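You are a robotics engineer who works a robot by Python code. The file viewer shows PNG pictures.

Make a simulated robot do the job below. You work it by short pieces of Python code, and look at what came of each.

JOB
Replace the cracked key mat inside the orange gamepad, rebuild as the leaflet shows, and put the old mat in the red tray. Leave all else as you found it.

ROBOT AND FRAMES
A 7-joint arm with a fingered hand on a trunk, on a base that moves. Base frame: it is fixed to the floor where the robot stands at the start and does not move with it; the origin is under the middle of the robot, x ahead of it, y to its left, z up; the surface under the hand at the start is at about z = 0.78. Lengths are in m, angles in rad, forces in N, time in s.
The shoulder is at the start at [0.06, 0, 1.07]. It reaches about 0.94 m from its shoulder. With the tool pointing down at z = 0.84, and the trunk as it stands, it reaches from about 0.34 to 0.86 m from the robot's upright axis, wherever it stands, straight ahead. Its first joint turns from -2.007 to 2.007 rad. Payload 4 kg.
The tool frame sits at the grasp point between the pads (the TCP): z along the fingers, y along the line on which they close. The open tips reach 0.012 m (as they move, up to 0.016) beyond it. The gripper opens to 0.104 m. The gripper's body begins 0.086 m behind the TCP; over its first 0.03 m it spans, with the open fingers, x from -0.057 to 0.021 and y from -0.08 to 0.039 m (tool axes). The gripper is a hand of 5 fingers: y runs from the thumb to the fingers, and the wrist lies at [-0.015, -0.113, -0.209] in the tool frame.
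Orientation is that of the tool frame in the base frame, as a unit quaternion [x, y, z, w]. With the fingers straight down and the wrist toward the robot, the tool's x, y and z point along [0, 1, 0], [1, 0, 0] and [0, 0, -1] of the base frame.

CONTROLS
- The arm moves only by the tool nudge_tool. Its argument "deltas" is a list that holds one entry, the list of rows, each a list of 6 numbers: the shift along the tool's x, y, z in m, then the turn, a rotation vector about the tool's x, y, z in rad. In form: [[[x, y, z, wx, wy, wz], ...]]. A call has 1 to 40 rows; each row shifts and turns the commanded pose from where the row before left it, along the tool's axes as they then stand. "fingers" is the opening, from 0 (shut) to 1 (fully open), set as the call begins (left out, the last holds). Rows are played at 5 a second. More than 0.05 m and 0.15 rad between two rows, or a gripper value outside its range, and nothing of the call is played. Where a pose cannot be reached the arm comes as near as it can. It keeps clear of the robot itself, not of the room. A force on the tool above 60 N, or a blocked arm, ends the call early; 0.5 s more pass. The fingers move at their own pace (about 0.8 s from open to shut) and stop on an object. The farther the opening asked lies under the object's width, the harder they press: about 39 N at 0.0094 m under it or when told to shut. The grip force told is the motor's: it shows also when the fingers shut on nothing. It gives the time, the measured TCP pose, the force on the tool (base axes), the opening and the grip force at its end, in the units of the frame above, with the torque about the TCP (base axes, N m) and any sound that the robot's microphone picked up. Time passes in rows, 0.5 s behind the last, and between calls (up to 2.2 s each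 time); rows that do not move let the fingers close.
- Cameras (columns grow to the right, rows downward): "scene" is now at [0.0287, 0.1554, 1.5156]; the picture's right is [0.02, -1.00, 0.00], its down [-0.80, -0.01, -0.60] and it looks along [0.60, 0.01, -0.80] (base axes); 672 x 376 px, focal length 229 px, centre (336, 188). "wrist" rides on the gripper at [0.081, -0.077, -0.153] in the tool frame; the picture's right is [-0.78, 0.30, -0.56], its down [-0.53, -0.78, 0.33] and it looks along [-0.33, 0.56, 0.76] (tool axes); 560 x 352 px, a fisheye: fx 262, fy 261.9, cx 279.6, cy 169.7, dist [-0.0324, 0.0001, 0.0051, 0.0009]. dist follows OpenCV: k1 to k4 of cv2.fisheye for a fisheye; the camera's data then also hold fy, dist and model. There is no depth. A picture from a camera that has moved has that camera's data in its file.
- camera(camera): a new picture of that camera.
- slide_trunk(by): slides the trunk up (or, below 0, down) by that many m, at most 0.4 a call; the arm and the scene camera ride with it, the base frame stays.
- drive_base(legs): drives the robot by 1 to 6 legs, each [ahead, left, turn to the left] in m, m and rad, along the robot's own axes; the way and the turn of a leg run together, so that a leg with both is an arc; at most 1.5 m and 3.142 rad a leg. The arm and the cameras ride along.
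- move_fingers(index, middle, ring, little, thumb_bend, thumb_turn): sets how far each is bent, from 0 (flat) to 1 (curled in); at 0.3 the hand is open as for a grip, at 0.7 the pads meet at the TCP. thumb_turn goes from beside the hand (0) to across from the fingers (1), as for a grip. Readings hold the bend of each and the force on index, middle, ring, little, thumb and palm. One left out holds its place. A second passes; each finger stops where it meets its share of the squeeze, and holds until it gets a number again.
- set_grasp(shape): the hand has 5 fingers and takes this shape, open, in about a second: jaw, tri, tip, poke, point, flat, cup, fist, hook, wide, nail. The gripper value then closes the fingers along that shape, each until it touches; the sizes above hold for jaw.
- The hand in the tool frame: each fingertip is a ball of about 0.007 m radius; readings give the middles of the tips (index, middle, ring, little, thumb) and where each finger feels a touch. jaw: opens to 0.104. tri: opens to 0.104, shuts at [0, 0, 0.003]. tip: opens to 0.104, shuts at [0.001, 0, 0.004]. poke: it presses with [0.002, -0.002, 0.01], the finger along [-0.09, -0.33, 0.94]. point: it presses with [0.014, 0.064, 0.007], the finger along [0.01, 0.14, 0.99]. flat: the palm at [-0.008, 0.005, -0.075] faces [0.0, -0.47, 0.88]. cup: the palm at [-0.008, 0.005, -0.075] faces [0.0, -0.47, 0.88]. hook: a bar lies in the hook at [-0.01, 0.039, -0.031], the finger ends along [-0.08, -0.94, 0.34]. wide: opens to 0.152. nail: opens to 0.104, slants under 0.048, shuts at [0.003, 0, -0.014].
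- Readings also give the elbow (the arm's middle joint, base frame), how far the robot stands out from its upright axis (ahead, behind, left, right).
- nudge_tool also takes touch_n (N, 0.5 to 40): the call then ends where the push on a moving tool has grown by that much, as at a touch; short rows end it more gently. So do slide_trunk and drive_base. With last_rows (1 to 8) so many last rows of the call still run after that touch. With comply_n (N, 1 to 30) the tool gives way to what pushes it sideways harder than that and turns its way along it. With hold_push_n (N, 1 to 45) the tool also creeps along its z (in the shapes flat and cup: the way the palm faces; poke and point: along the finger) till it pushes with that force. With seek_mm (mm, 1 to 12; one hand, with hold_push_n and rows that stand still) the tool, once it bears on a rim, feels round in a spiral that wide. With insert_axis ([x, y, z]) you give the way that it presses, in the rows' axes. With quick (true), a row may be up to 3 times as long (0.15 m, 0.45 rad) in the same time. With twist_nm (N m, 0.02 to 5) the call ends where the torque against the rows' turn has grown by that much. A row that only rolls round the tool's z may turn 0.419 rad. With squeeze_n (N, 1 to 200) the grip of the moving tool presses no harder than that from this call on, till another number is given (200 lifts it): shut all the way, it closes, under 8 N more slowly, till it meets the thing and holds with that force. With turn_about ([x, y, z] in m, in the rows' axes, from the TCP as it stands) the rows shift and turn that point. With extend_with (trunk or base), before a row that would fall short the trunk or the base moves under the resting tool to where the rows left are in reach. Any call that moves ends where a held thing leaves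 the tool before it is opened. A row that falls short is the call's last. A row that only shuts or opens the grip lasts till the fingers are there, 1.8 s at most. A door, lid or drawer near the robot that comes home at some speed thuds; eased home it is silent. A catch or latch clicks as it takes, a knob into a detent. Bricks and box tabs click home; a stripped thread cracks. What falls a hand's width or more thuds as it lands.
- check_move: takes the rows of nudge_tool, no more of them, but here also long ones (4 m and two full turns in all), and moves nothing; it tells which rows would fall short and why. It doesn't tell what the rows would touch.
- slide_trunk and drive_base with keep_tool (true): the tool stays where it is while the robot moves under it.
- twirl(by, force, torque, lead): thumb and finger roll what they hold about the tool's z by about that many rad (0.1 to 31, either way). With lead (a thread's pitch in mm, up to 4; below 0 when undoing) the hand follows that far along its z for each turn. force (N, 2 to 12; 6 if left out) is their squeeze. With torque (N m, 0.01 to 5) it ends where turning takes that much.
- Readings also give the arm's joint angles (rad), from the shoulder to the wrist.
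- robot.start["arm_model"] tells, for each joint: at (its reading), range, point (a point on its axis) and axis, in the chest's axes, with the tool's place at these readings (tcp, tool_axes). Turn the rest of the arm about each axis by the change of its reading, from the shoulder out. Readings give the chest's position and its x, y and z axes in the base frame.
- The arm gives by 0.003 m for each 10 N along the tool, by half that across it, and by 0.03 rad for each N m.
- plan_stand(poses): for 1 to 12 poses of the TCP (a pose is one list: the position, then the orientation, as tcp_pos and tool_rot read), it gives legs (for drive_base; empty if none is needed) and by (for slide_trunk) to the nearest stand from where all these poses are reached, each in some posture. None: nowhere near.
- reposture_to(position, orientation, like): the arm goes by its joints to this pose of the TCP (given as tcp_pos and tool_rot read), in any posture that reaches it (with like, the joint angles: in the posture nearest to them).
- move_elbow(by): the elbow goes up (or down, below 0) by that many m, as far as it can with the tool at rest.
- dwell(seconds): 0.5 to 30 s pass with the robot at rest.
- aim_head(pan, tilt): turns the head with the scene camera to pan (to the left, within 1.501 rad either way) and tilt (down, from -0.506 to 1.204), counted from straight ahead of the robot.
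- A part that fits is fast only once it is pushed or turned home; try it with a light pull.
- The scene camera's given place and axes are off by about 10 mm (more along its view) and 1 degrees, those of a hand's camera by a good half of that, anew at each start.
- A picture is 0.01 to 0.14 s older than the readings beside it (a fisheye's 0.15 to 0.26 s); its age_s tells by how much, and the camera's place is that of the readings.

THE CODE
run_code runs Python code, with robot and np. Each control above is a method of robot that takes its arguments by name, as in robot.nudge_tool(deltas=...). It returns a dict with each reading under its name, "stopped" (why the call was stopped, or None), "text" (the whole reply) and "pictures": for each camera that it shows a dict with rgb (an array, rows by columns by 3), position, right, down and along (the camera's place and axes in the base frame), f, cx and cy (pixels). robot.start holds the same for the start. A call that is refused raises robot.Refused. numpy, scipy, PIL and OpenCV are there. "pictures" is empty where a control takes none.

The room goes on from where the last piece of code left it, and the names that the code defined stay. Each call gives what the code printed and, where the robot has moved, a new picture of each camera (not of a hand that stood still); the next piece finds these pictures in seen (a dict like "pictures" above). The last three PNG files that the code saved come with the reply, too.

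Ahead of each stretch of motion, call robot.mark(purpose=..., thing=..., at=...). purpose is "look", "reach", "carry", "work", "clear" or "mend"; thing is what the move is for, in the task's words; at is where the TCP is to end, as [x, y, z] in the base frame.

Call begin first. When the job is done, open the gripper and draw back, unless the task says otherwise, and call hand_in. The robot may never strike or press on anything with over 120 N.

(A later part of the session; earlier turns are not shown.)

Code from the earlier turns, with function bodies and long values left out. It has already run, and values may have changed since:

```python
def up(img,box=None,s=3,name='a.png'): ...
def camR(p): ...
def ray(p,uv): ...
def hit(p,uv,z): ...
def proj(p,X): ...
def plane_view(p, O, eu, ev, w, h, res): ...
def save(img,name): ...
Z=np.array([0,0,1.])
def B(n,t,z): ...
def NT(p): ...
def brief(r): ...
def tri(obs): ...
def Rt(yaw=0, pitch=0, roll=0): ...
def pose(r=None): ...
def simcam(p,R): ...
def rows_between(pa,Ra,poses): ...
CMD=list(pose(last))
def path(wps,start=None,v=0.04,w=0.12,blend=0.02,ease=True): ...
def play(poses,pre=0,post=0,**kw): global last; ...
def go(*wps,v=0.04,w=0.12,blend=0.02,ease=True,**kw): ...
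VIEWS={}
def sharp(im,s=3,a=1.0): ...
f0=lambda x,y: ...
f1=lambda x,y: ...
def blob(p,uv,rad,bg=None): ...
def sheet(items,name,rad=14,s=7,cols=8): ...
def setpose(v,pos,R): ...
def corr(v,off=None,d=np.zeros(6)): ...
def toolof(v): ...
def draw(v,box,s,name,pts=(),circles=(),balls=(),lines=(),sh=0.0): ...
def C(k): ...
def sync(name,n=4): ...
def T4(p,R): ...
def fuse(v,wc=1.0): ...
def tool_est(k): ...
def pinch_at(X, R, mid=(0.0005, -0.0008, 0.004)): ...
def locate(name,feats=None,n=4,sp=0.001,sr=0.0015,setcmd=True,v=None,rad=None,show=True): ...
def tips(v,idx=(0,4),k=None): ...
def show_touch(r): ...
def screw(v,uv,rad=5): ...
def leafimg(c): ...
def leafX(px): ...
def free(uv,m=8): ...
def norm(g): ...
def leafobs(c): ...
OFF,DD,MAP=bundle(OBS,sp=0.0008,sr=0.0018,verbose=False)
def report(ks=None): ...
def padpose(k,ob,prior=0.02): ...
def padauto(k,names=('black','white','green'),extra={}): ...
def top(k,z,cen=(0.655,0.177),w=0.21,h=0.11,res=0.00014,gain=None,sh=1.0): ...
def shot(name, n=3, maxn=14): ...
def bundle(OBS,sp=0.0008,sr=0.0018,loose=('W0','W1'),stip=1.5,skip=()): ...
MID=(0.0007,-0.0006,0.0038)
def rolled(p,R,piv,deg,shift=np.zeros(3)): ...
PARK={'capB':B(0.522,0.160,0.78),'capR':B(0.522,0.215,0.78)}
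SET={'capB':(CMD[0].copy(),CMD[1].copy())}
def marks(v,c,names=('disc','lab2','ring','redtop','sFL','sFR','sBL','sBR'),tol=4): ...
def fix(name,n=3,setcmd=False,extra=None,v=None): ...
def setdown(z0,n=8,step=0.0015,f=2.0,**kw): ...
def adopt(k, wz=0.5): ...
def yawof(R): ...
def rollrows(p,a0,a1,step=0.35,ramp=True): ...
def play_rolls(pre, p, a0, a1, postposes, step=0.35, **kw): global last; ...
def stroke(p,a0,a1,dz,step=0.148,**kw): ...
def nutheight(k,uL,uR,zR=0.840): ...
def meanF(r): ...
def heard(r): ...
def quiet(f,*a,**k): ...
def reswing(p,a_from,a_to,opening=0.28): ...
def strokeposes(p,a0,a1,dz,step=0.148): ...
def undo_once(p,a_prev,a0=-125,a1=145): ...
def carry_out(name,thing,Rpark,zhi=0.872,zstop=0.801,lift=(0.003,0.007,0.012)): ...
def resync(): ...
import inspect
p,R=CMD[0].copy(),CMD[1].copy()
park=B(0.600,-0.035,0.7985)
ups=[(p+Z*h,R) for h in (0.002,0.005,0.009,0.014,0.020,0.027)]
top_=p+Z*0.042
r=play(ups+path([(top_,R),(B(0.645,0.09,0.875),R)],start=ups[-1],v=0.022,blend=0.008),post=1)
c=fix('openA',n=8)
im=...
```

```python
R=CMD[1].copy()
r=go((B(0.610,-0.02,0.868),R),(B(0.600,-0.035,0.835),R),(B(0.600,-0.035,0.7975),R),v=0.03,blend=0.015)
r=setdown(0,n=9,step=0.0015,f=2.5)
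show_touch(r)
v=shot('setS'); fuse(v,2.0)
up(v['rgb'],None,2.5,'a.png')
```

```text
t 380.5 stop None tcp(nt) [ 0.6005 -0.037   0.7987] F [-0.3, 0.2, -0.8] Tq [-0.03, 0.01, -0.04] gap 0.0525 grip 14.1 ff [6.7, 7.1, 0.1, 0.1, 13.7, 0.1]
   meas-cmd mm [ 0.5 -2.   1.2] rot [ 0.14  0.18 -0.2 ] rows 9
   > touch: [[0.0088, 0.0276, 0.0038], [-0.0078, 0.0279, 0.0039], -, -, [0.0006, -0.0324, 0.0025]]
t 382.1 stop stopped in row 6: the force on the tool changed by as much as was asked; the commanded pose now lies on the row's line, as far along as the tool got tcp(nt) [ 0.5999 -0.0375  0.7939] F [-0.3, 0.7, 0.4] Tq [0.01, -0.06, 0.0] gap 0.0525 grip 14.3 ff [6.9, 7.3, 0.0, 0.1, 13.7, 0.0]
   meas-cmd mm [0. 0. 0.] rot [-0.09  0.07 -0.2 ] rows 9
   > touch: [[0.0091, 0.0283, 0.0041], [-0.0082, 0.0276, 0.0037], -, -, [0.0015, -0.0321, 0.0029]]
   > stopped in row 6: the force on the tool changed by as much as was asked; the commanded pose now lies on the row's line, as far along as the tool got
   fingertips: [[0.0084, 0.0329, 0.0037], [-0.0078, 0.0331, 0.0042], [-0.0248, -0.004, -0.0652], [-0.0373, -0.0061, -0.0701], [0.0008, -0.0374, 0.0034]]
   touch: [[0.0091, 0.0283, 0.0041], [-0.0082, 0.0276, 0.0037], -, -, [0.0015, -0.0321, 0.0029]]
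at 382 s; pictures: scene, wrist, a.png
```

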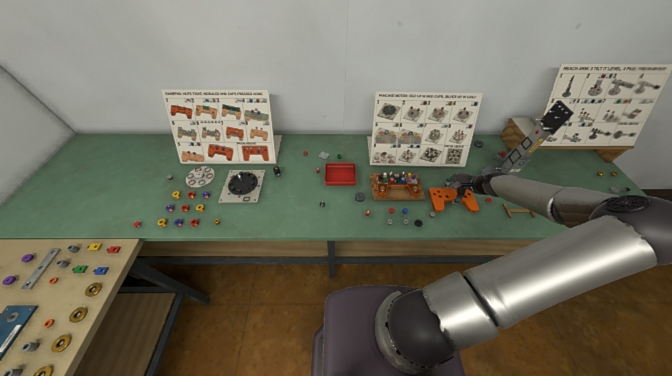

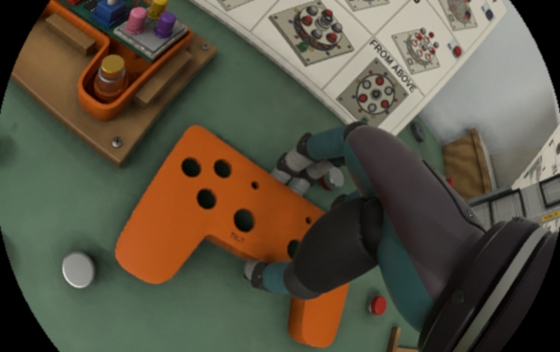

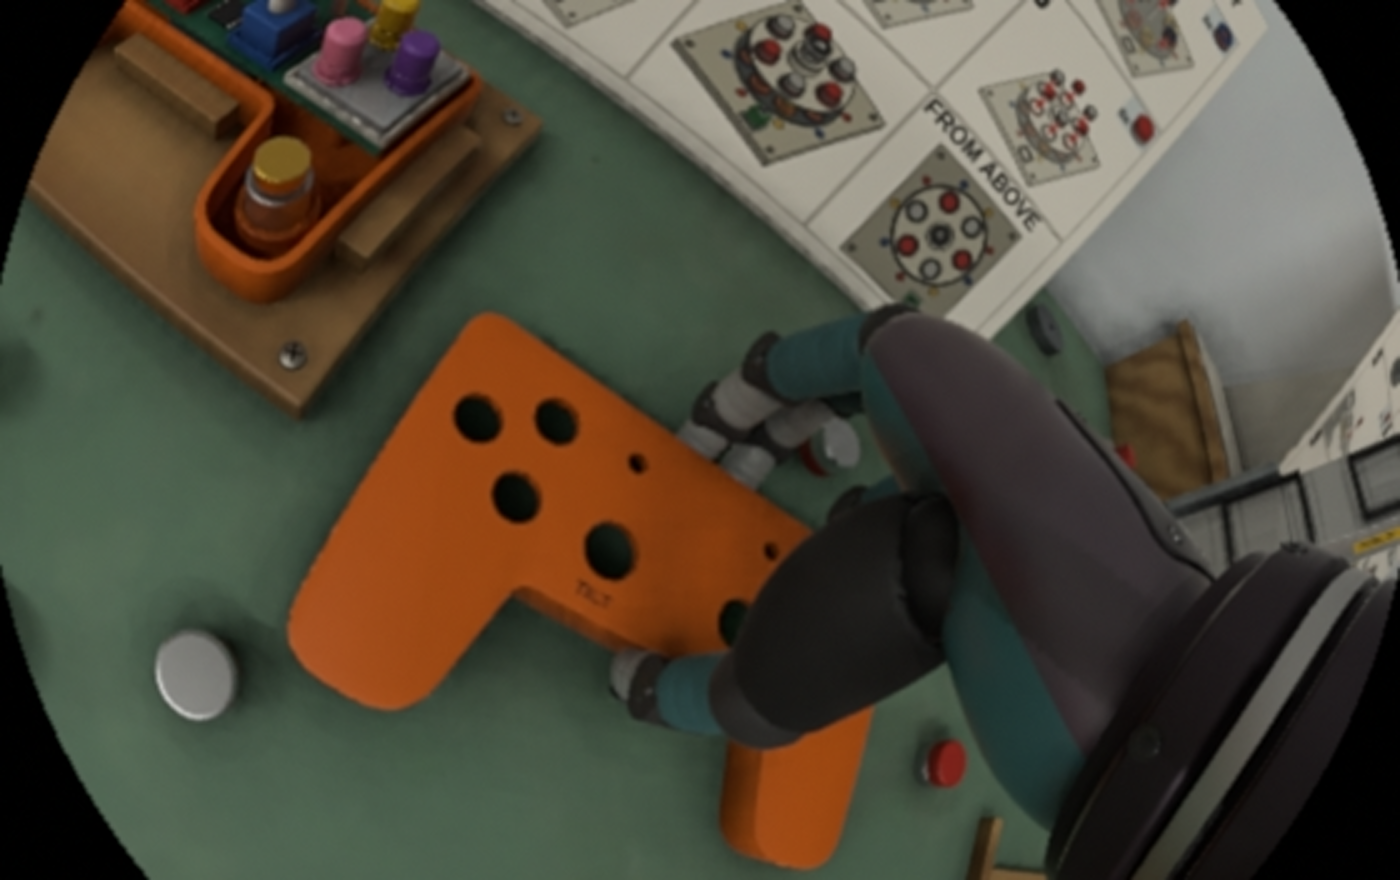

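```python
SET['shell']=(CMD[0].copy(),CMD[1].copy())
c=fix('setS',n=8)
draw(c,(70,0,210,90),9,'a.png',sh=0.8)
im=np.mean([robot.camera(camera='scene')['pictures']['scene']['rgb'].astype(float) for i in range(6)],0).round().astype(np.uint8)
up(im,(355,160,495,230),9,'b.png')
```

```text
setS tool [ 0.6004 -0.0361  0.794 ] est-cmd mm [ 0.42 -1.07  0.13] deg [ 0.1  -0.02  0.08] n 1 rms 0.03 {'sFR': np.float64(0.0)}
at 382 s; pictures: a.png, b.png
```

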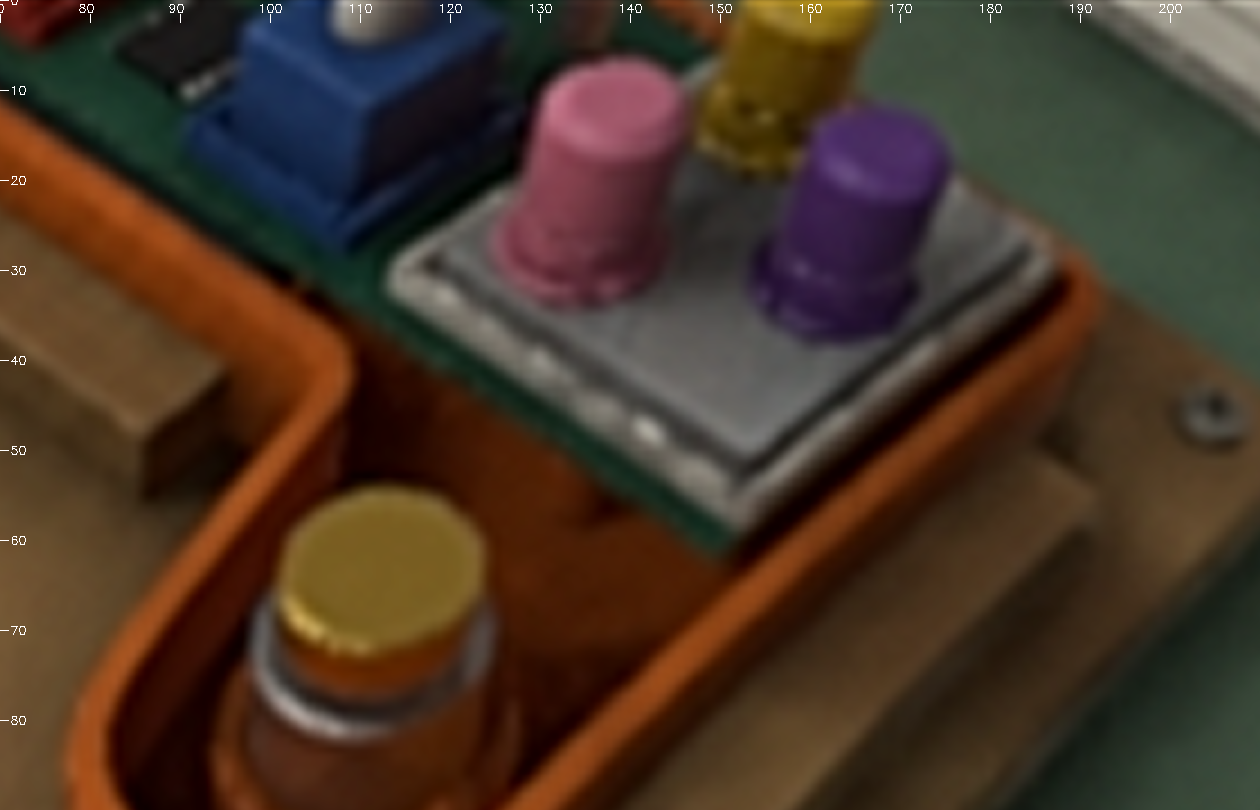

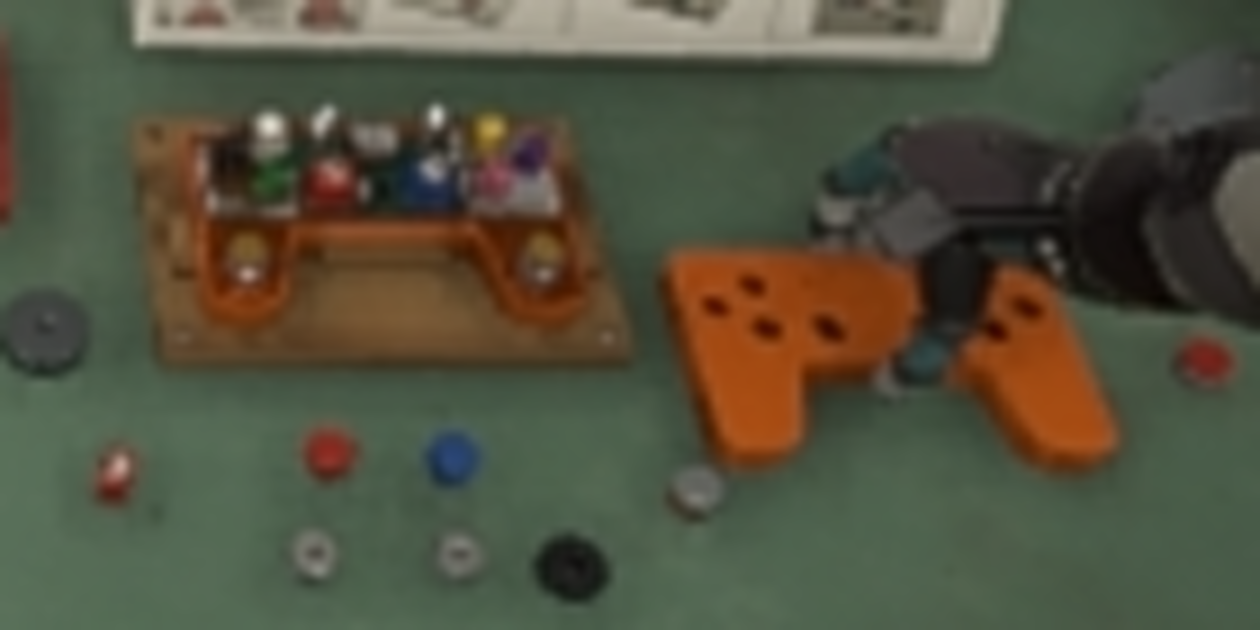

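```python
p,R=CMD[0].copy(),CMD[1].copy()
robot.mark(purpose='clear',thing='top shell of the orange gamepad',at=list(p+Z*0.03))
r=play([],post=2,fingers=0.72)
print(r['finger_gap'])
hov=B(0.6626,0.2443,0.862)
robot.mark(purpose='reach',thing='black button on the cracked key mat',at=list(B(0.6626,0.2443,0.833)))
r=go((p+Z*0.045,R),(B(0.625,0.04,0.875),R),(B(0.660,0.21,0.875),Rt(0)),(hov,Rt(0)),v=0.04,blend=0.02)
last=robot.set_grasp(shape='tip'); print(last['fingertips'])
c=fix('preK',n=6)
draw(c,(170,110,340,280),7,'a.png',sh=0.8);
```

```text
t 383.8 stop None tcp(nt) [ 0.5998 -0.0371  0.7939] F [0.2, 0.0, 0.2] Tq [0.0, 0.0, -0.04] gap 0.076 grip 0.2 ff [0.0, 0.0, 0.0, 0.1, 0.0, 0.1]
   meas-cmd mm [-0.2 -2.1  0. ] rot [ 0.07  0.09 -0.2 ] rows 2
   > mean force: [0.07, 0.05, 0.2]
0.076
t 387.2 stop None tcp(nt) [0.6635 0.2431 0.863 ] F [-1.2, -0.4, -1.4] Tq [0.01, -0.02, -0.02] gap 0.0761 grip 0.1 ff [0.1, 0.1, 0.0, 0.0, 0.0, 0.0]
   meas-cmd mm [ 0.9 -1.2  1. ] rot [ 0.16  0.02 -0.09] rows 11
[[0.0008, 0.0576, 0.0028], [-0.0088, -0.0031, -0.0433], [-0.0247, -0.0067, -0.0546], [-0.0371, -0.008, -0.0619], [0.0001, -0.0591, 0.0026]]
preK tool [0.6643 0.2436 0.8634] est-cmd mm [ 1.68 -0.7   1.44] deg [ 0.06  0.01 -0.04] n 3 rms 0.20 {'disc': np.float64(0.2), 'sFL': np.float64(0.1), 'sBL': np.float64(0.3)}
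at 388 s; pictures: scene, wrist, a.png
```

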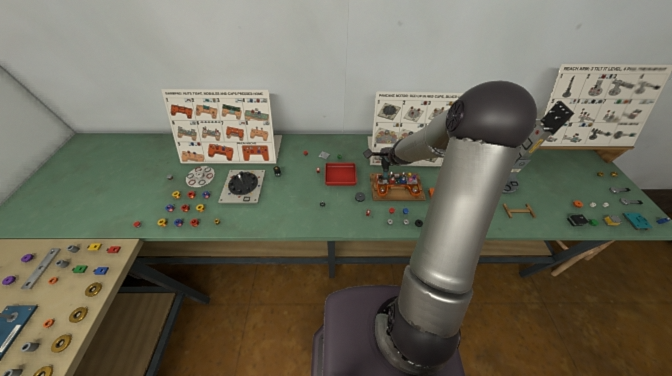

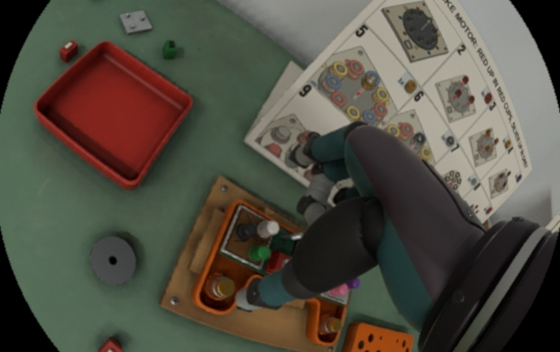

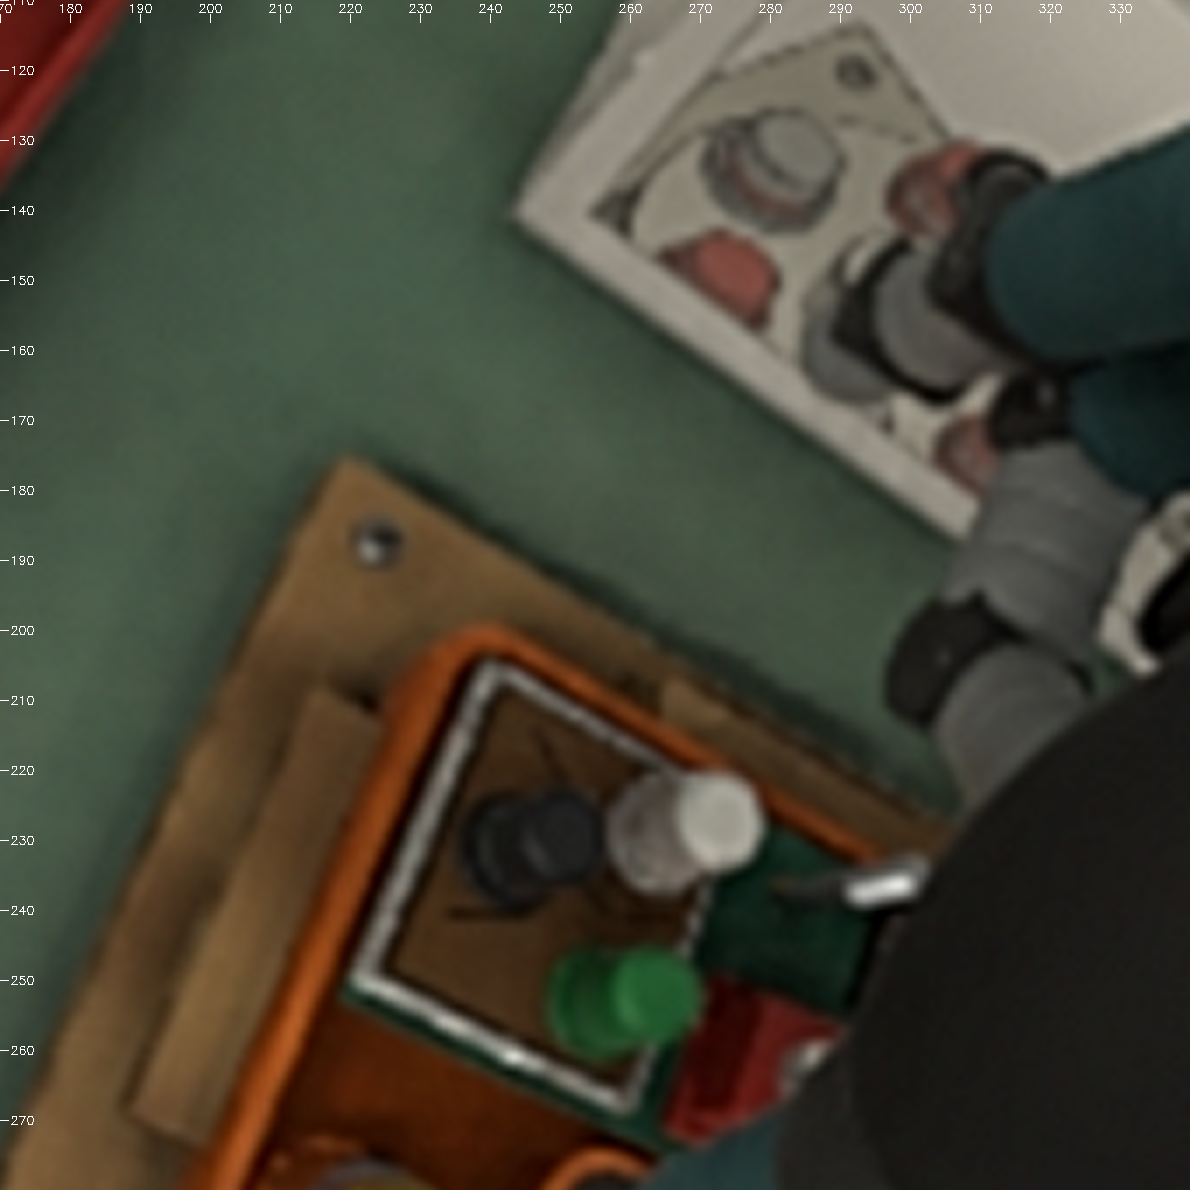

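```python
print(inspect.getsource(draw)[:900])
def px(box,s,xy): return np.array(xy)/s+np.array(box[:2])
cA,cK=C('openA'),C('preK')
A=lambda *xy: px((60,80),9,xy); K=lambda *xy: px((170,110),7,xy)
obs={'black':(A(415,300),K(562,832)),'white':(A(623,312),K(720,821)),'green':(A(476,492),K(657,994)),
 'frFL':(A(212,497),K(362,977)),'frFR':(A(494,716),K(628,1103)),'frBL':(A(478,195),K(490,668)),
 'matFL':(A(240,487),K(392,966)),'matFR':(A(488,682),K(620,1078)),'matBL':(A(482,218),K(500,692)),
 'stud':(A(858,385),K(918,872)),'sBL':(A(456,125),K(378,546))}
for k,(a,b) in obs.items():
    X,e=tri([(cA,a),(cK,b)]); print(k,NT(X),e)
print(NT(MAP['sBL']))
```

```text
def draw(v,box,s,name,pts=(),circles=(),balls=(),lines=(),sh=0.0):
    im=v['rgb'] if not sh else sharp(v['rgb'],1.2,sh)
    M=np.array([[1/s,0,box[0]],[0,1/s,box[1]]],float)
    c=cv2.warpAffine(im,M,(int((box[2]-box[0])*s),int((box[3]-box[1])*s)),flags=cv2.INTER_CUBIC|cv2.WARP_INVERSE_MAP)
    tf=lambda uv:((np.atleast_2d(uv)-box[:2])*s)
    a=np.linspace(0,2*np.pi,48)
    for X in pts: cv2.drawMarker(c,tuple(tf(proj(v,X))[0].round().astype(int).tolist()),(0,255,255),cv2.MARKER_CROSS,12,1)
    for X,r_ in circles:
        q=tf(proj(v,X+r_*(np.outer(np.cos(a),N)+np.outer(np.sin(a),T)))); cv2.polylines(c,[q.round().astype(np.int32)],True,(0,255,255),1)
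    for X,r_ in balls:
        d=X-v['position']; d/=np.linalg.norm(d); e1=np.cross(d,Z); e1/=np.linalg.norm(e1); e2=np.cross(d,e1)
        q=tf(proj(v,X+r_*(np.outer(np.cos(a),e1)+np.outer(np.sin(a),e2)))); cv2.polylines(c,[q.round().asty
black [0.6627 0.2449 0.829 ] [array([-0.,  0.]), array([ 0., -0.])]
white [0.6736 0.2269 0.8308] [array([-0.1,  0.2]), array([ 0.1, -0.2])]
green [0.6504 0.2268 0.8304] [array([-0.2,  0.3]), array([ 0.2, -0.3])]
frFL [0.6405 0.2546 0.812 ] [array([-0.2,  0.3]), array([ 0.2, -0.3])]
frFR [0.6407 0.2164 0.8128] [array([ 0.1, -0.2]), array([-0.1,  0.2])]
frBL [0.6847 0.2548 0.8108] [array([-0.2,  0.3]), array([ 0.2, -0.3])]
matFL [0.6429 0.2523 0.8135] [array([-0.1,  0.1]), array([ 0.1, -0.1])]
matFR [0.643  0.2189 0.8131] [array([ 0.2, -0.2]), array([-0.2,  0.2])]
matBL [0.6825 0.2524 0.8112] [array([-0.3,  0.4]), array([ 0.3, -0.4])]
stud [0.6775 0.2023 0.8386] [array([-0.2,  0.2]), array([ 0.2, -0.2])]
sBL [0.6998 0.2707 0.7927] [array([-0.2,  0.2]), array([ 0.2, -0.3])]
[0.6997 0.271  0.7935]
at 388 s; pictures: none, as the robot has not moved
```

```python
BTN={'black':B(0.6625,0.2447,0.8305),'white':B(0.6736,0.2269,0.8305),'green':B(0.6504,0.2268,0.8305)}
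adopt('preK')
R=Rt(0); p,_=pinch_at(BTN['black']-Z*0.0048,R,MID)
r=go((p+Z*0.016,R),(p,R),v=0.011,blend=0.004,post=1,fingers=0.2)
print(r['fingertips'])
c=fix('atK',n=4)
draw(c,(205,150,325,270),9,'a.png',sh=0.8,circles=[(BTN[k],0.0055) for k in BTN],balls=tips(c,k='atK'))
t_=tips(c,k='atK'); print([NT(x[0]) for x in t_], NT((t_[0][0]+t_[1][0])/2-BTN['black'])*1000)
```

```text
t 390.2 stop None tcp(nt) [0.6615 0.2433 0.8281] F [-0.3, 0.8, 0.3] Tq [0.04, 0.04, 0.01] gap 0.0192 grip 0.0 ff [0.6, 0.0, 0.1, 0.0, 0.5, 0.0]
   meas-cmd mm [-1.6 -0.7 -1.4] rot [ 0.07  0.09 -0.09] rows 7
   > touch: [[0.0019, 0.0061, 0.002], -, -, -, [0.0013, -0.0063, 0.002]]
[[0.0011, 0.0123, 0.0028], [-0.0092, -0.0036, -0.0496], [-0.0245, -0.0078, -0.057], [-0.0362, -0.0081, -0.0628], [0.0002, -0.0141, 0.0015]]
atK tool [0.6618 0.2432 0.8293] est-cmd mm [-1.25 -0.82 -0.2 ] deg [ 0.1   0.06 -0.13] n 4 rms 0.23 {'disc': np.float64(0.2), 'sFL': np.float64(0.1), 'sBL': np.float64(0.1)}
[array([0.6741, 0.2443, 0.8265]), array([0.6477, 0.2434, 0.8278])] [-1.5549 -0.8595 -3.3458]
at 390 s; pictures: scene, wrist, a.png
```

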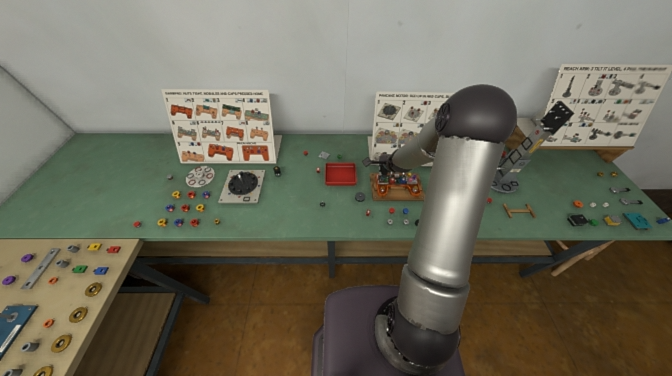

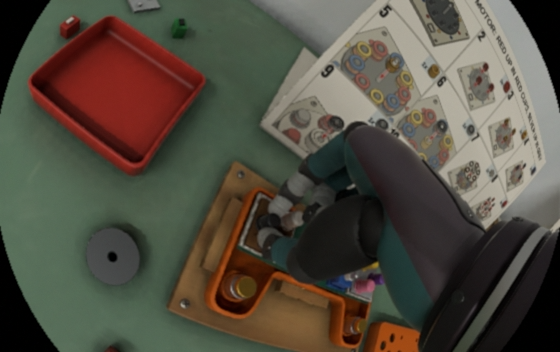

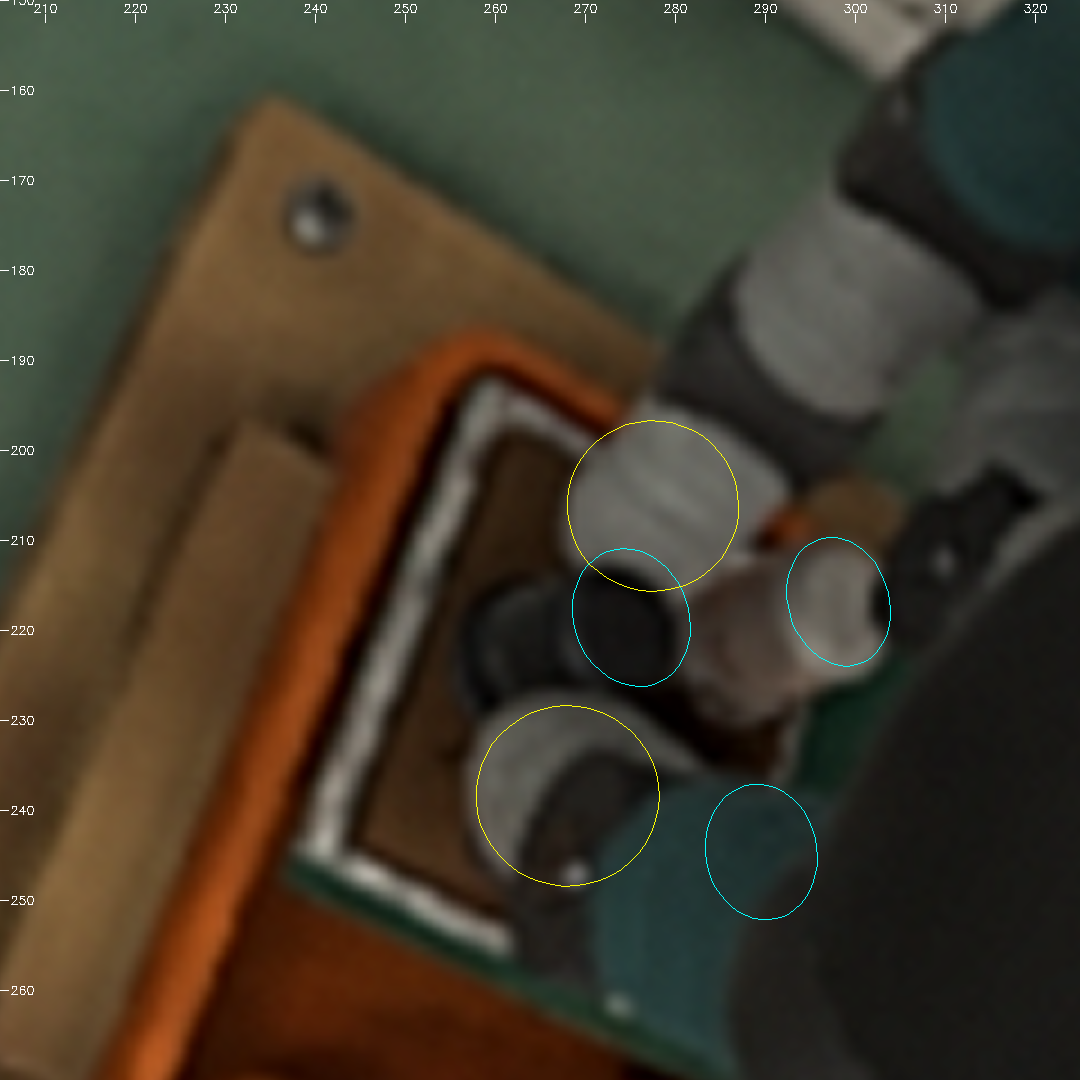

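```python
r=play([(CMD[0]+B(0.0005,0.0009,-0.0007),CMD[1])],post=3,fingers=0.0,squeeze_n=5)
show_touch(r)
c=fix('gripK',n=4)
im1=draw(c,(225,170,315,260),7,None,sh=0.8)
p,R=CMD[0].copy(),CMD[1].copy(); PICK={'black':(p.copy(),R.copy())}
robot.mark(purpose='carry',thing='black button',at=list(B(0.645,0.315,0.797)))
r=play([(p+Z*h,R) for h in (0.0015,0.004,0.008,0.013,0.018)],post=1)
show_touch(r)
c=fix('upK',n=4)
im2=draw(c,(225,170,315,260),7,None,sh=0.8)
save(np.hstack([im1,im2]),'a.png')
```

```text
t 391.8 stop None tcp(nt) [0.6622 0.2433 0.8274] F [0.1, 0.8, 0.6] Tq [0.0, -0.04, 0.02] gap 0.0087 grip 5.1 ff [4.9, 0.0, 0.0, 0.0, 4.7, 0.0]
   meas-cmd mm [-1.4 -1.6 -1.4] rot [ 0.07  0.09 -0.09] rows 4
   > mean force: [-0.01, -0.01, 0.53]
   > touch: [[0.0014, 0.0058, 0.0052], -, -, -, [0.0008, -0.0055, 0.0029]]
   fingertips: [[0.0008, 0.0108, 0.0038], [-0.0095, -0.0042, -0.0529], [-0.0246, -0.0065, -0.0605], [-0.0357, -0.0081, -0.0672], [-0.0002, -0.0117, 0.0033]]
   touch: [[0.0014, 0.0058, 0.0052], -, -, -, [0.0008, -0.0055, 0.0029]]
gripK tool [0.6627 0.2446 0.8277] est-cmd mm [-0.85 -0.31 -1.09] deg [ 0.08  0.05 -0.1 ] n 4 rms 0.27 {'disc': np.float64(0.2), 'sFL': np.float64(0.2), 'sBL': np.float64(0.0)}
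t 393.3 stop None tcp(nt) [0.6634 0.2446 0.8442] F [0.1, -0.7, 0.0] Tq [0.01, -0.01, 0.02] gap 0.0086 grip 4.8 ff [4.7, 0.0, 0.0, 0.0, 4.8, 0.1]
   meas-cmd mm [-0.2 -0.3 -2.6] rot [ 0.16  0.02 -0.09] rows 6
   > touch: [[0.0014, 0.0058, 0.0039], -, -, -, [0.0012, -0.0061, 0.0032]]
   fingertips: [[0.0003, 0.009, 0.0044], [-0.0077, -0.0031, -0.0564], [-0.0248, -0.0062, -0.0641], [-0.0368, -0.0056, -0.0695], [-0.0002, -0.0117, 0.0033]]
   touch: [[0.0014, 0.0058, 0.0039], -, -, -, [0.0012, -0.0061, 0.0032]]
upK tool [0.6626 0.2452 0.8446] est-cmd mm [-1.01  0.31 -2.24] deg [ 0.07  0.09 -0.01] n 3 rms 0.16 {'disc': np.float64(0.0), 'sFL': np.float64(0.1), 'sBL': np.float64(0.2)}
at 393 s; pictures: scene, wrist, a.png
```

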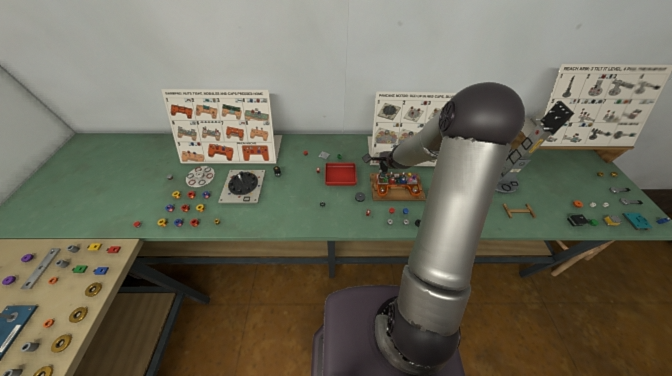

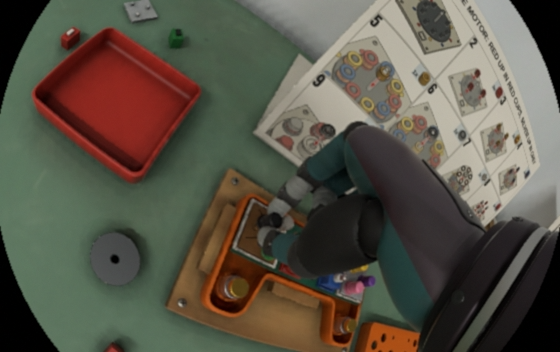

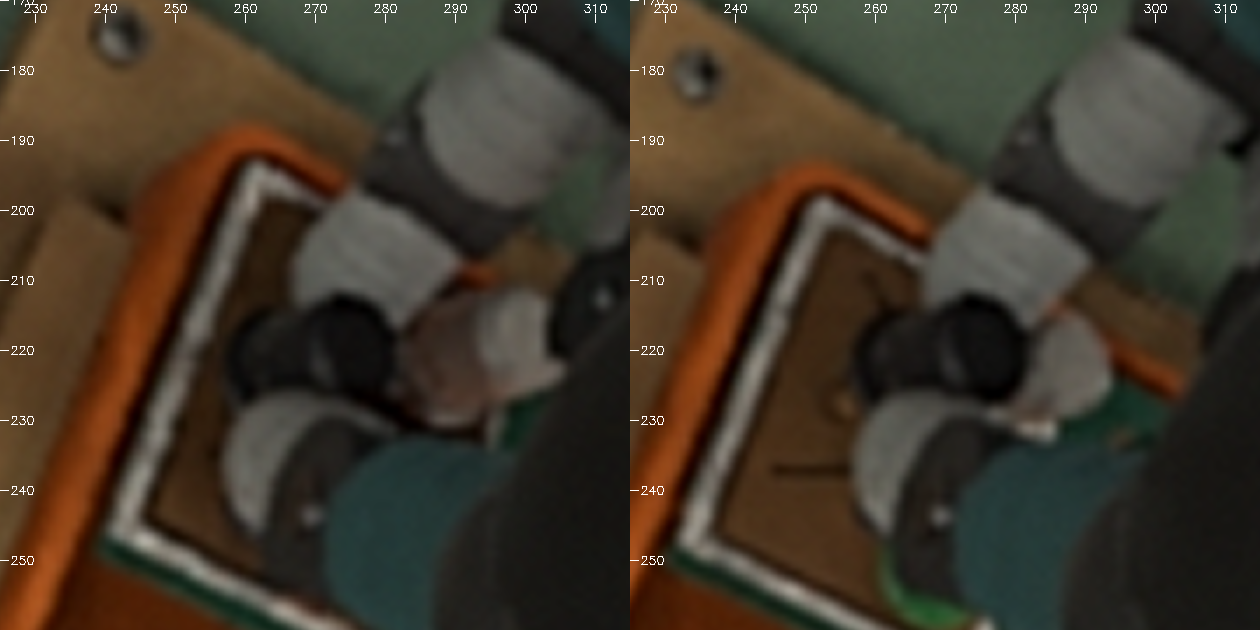

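```python
PARK['black']=B(0.648,0.316,0.7945); PARK['green']=B(0.686,0.316,0.7945); PARK['white']=B(0.724,0.316,0.7945)
def park_btn(name,Rp,zhi=0.850):
    p,R=CMD[0].copy(),CMD[1].copy(); tp=PARK[name].copy()
    a=p*0.25+tp*0.75; a[2]=zhi; b=tp.copy(); b[2]=0.825; c_=tp.copy(); c_[2]=0.7995
    r=go((a,Rp),(b,Rp),(c_,Rp),v=0.028,w=0.14,blend=0.012)
    r=setdown(0,n=7,step=0.0013,f=1.5); show_touch(r); SET[name]=(CMD[0].copy(),CMD[1].copy()); return r
r=park_btn('black',Rt(0))
c=fix('setK',n=4)
draw(c,(225,170,315,260),7,'a.png',sh=0.8);
```

```text
t 395.0 stop None tcp(nt) [0.6478 0.3167 0.7984] F [-0.1, -0.8, 0.7] Tq [-0.02, -0.06, 0.01] gap 0.0086 grip 5.1 ff [4.7, 0.1, 0.0, 0.1, 4.7, 0.0]
   meas-cmd mm [-0.2  0.7 -1.1] rot [-0.16 -0.02  0.07] rows 6
   > touch: [[0.0012, 0.0057, 0.0044], -, -, -, [0.0012, -0.0061, 0.0032]]
t 397.0 stop stopped in row 7: the force on the tool changed by as much as was asked; the commanded pose now lies on the row's line, as far along as the tool got tcp(nt) [0.6476 0.3143 0.7933] F [0.5, 0.0, 0.2] Tq [0.02, 0.02, -0.02] gap 0.0089 grip 5.0 ff [4.9, 0.0, 0.1, 0.0, 4.9, 0.0]
   meas-cmd mm [0. 0. 0.] rot [-0.25  0.05  0.07] rows 7
   > touch: [[0.002, 0.005, 0.0034], -, -, -, [0.0014, -0.006, 0.0035]]
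   > stopped in row 7: the force on the tool changed by as much as was asked; the commanded pose now lies on the row's line, as far along as the tool got
   fingertips: [[0.0003, 0.009, 0.0044], [-0.0077, -0.0031, -0.0564], [-0.0248, -0.0062, -0.0641], [-0.0368, -0.0056, -0.0695], [-0.0002, -0.0117, 0.0033]]
   touch: [[0.002, 0.005, 0.0034], -, -, -, [0.0014, -0.006, 0.0035]]
setK tool [0.6472 0.3158 0.7926] est-cmd mm [-0.77 -0.22 -0.67] deg [ 0.06 -0.1  -0.06] n 1 rms 0.06 {'sFL': np.float64(0.1)}
at 397 s; pictures: scene, wrist, a.png
```

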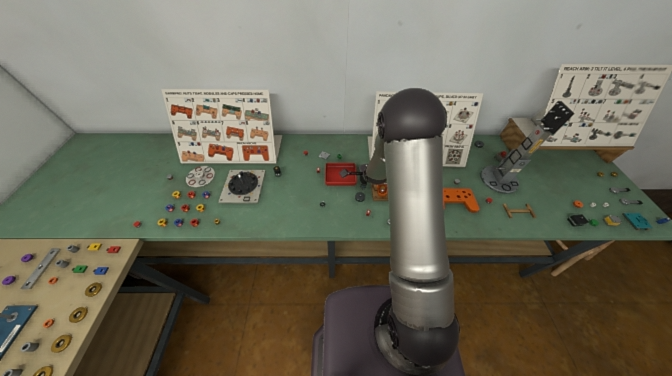

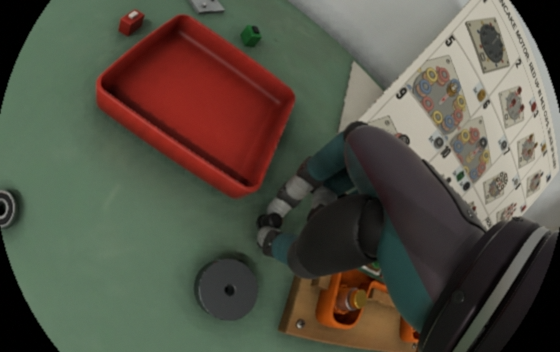

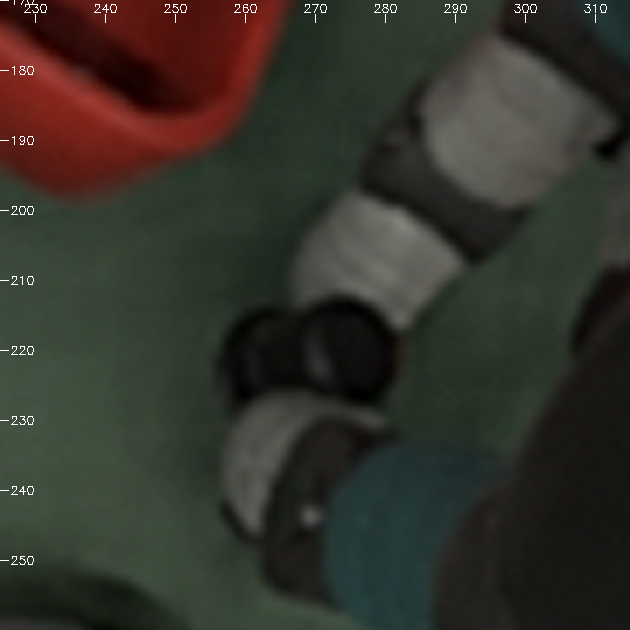

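```python
p,R=CMD[0].copy(),CMD[1].copy()
robot.mark(purpose='clear',thing='black button',at=list(p+Z*0.03))
r=play([(p+Z*h,R) for h in (0.002,0.008,0.018)],pre=2,fingers=0.26); print(r['fingertips'])
Rg=Rt(45); pg,_=pinch_at(BTN['green']-Z*0.0048,Rg,MID)
robot.mark(purpose='reach',thing='green button on the cracked key mat',at=list(pg))
r=go((p+Z*0.055,Rt(8)),(pg+Z*0.03,Rg),(pg+Z*0.014,Rg),v=0.03,w=0.14,blend=0.012,post=1)
c=fix('preG',n=4)
t_=tips(c,k='preG'); print([NT(x[0]) for x in t_], NT((t_[0][0]+t_[1][0])/2-BTN['green'])*1000)
draw(c,(215,165,335,275),9,'a.png',sh=0.8,circles=[(BTN[k],0.0055) for k in ('white','green')],balls=t_);
```

```text
t 399.3 stop None tcp(nt) [0.6458 0.3159 0.8099] F [0.3, -0.1, 0.3] Tq [-0.02, 0.01, 0.03] gap 0.0278 grip 0.0 ff [0.1, 0.0, 0.0, 0.0, 0.1, 0.0]
   meas-cmd mm [-2.2 -0.1 -1.4] rot [-0.25  0.05  0.07] rows 5
[[0.0004, 0.0209, 0.0041], [-0.0083, -0.0037, -0.0467], [-0.0253, -0.0083, -0.0567], [-0.0357, -0.0079, -0.0615], [-0.0001, -0.0215, 0.0026]]
t 401.5 stop None tcp(nt) [0.6492 0.2257 0.8439] F [0.3, 0.1, 0.7] Tq [0.01, 0.03, 0.0] gap 0.0278 grip 0.1 ff [0.0, 0.1, 0.0, 0.1, 0.0, 0.1]
   meas-cmd mm [-2.1 -1.   0.4] rot [ 0.    0.   -0.12] rows 10
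preG tool [0.65   0.2272 0.8451] est-cmd mm [-1.33  0.43  1.56] deg [ 0.05 -0.    0.06] n 3 rms 0.30 {'disc': np.float64(0.5), 'lab2': np.float64(0.2), 'sFL': np.float64(0.2)}
[array([0.6645, 0.2422, 0.841 ]), array([0.6349, 0.2119, 0.8424])] [-0.7259  0.2513 11.2118]
at 402 s; pictures: scene, wrist, a.png
```

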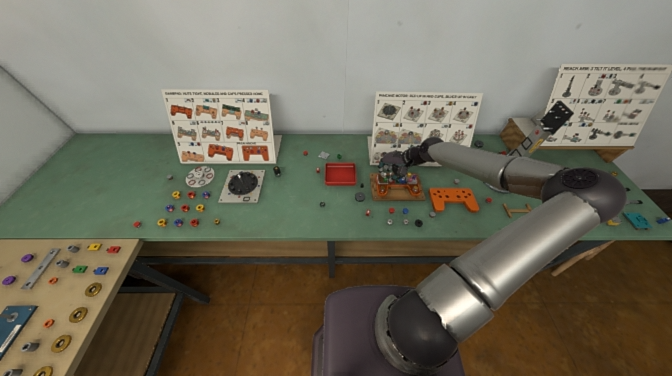

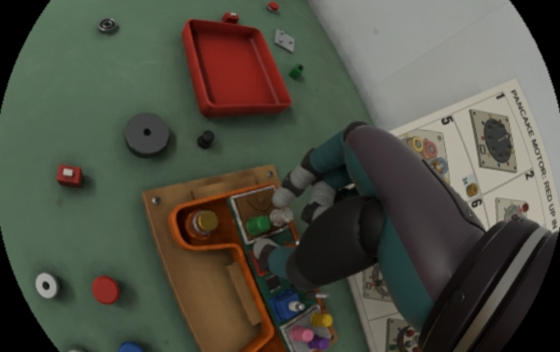

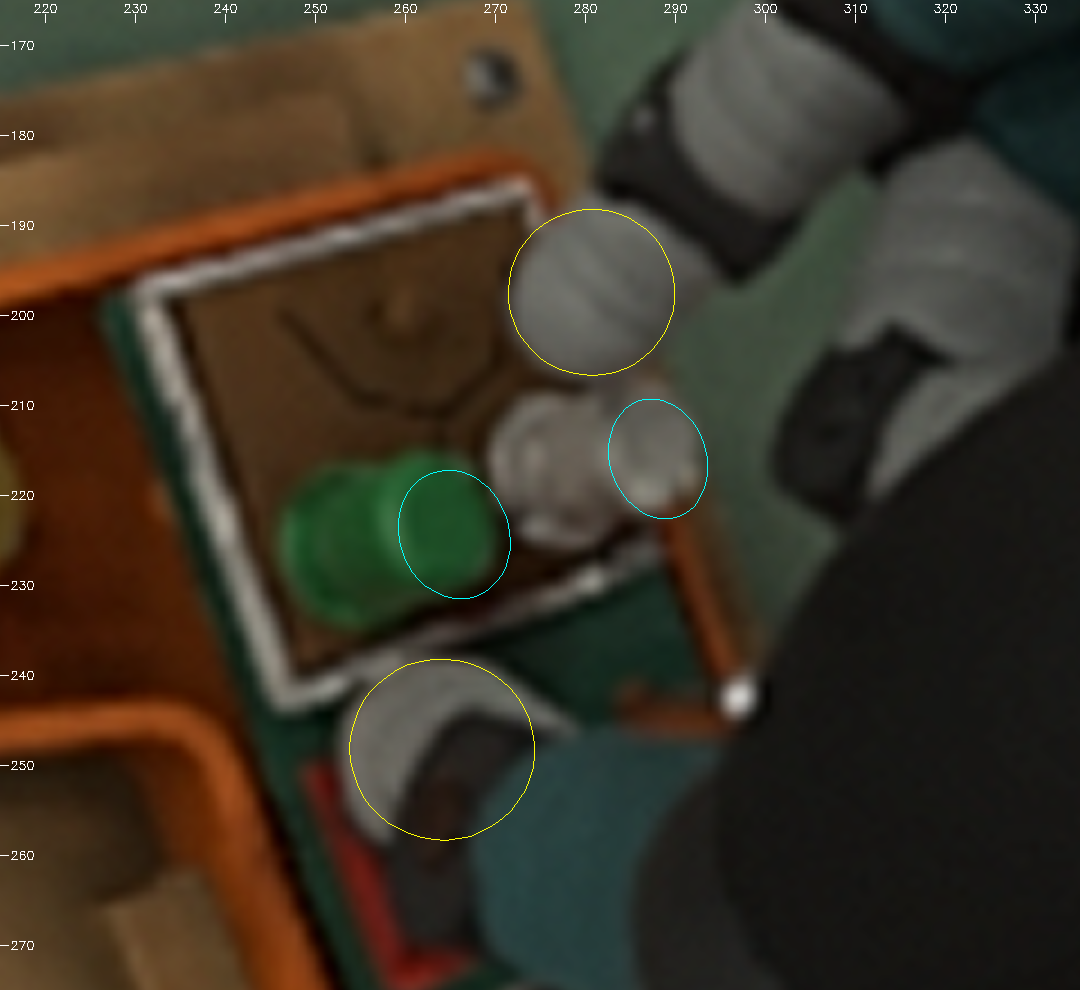

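```python
c=C('preG'); G=lambda *xy: px((215,165),9,xy)
print('green',NT(hit(c,G(438,519),0.8305)),'white',NT(hit(c,G(648,451),0.8305)))
print('green base',NT(hit(c,G(358,547),0.815)))
for k,u in {'frFL':G(143,293),'frFR':G(290,698),'frBL':G(525,185),'matFL':G(178,305),'matFR':G(303,665)}.items(): print(k,NT(hit(c,u,0.8125)))
save(top('preG',0.813,cen=(0.6625,0.235),w=0.07,h=0.07,res=0.00007,gain=0.6),'a.png')
```

```text
green [0.6493 0.2284 0.8305] white [0.6728 0.2278 0.8305]
green base [0.6503 0.2282 0.815 ]
frFL [0.6393 0.2555 0.8125]
frFR [0.6401 0.2175 0.8125]
frBL [0.6836 0.2564 0.8125]
matFL [0.6423 0.2537 0.8125]
matFR [0.6424 0.2199 0.8125]
at 402 s; pictures: a.png
```

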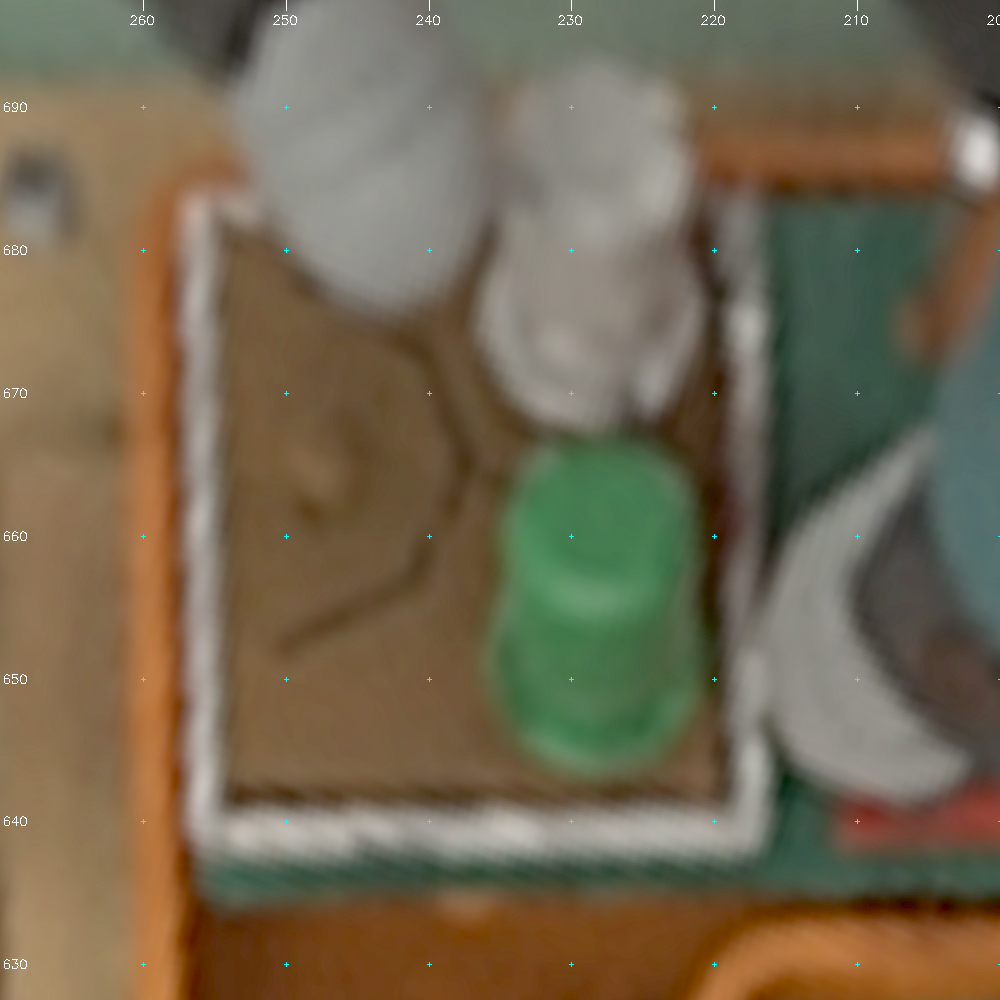

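```python
def down_pinch(name,k,Xtop,depth=0.005,open_=0.205,sq=5,wz=0.6):
    # Xtop: top centre of the part as measured in view k
    pe,Re=tool_est(k); R=CMD[1].copy()
    d=(np.array(Xtop)-Z*depth)-(pe+Re@np.array(MID))
    dz_err=(pe-VIEWS[k]['cmd'][0])[2]; d[2]+=dz_err*(1-wz)
    p0=CMD[0].copy(); p1=p0+d; h=-d[2]
    r=play([(p1+Z*h*f,R) for f in (0.8,0.5,0.22,0.06,0.0)],post=1,fingers=open_); show_touch(r)
    return r
r=down_pinch('green','preG',B(0.6497,0.2283,0.8305))
c=fix('atG',n=4)
t_=tips(c,k='atG'); print([NT(x[0]) for x in t_])
draw(c,(225,170,315,260),9,'a.png',sh=0.8,balls=t_);
```

```text
t 403.3 stop None tcp(nt) [0.6501 0.2255 0.8281] F [-0.1, -1.3, 0.8] Tq [0.06, -0.03, 0.0] gap 0.0225 grip 0.1 ff [1.7, 0.1, 0.0, 0.1, 0.1, 0.1]
   meas-cmd mm [-1.8 -2.3 -0.3] rot [-0.03 -0.11 -0.01] rows 6
   > touch: [[0.0032, 0.0211, 0.0089], -, -, -, -]
   fingertips: [[-0.0001, 0.0172, 0.0038], [-0.0083, -0.0037, -0.0467], [-0.0261, -0.0075, -0.0544], [-0.0369, -0.0081, -0.0621], [-0.0001, -0.018, 0.0031]]
   touch: [[0.0032, 0.0211, 0.0089], -, -, -, -]
atG tool [0.651  0.2284 0.8284] est-cmd mm [-0.98  0.65  0.  ] deg [ 0.05 -0.03  0.04] n 3 rms 0.23 {'disc': np.float64(0.3), 'lab2': np.float64(0.1), 'sFL': np.float64(0.3)}
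[array([0.6632, 0.2405, 0.8246]), array([0.6383, 0.2156, 0.8252])]
at 403 s; pictures: scene, wrist, a.png
```

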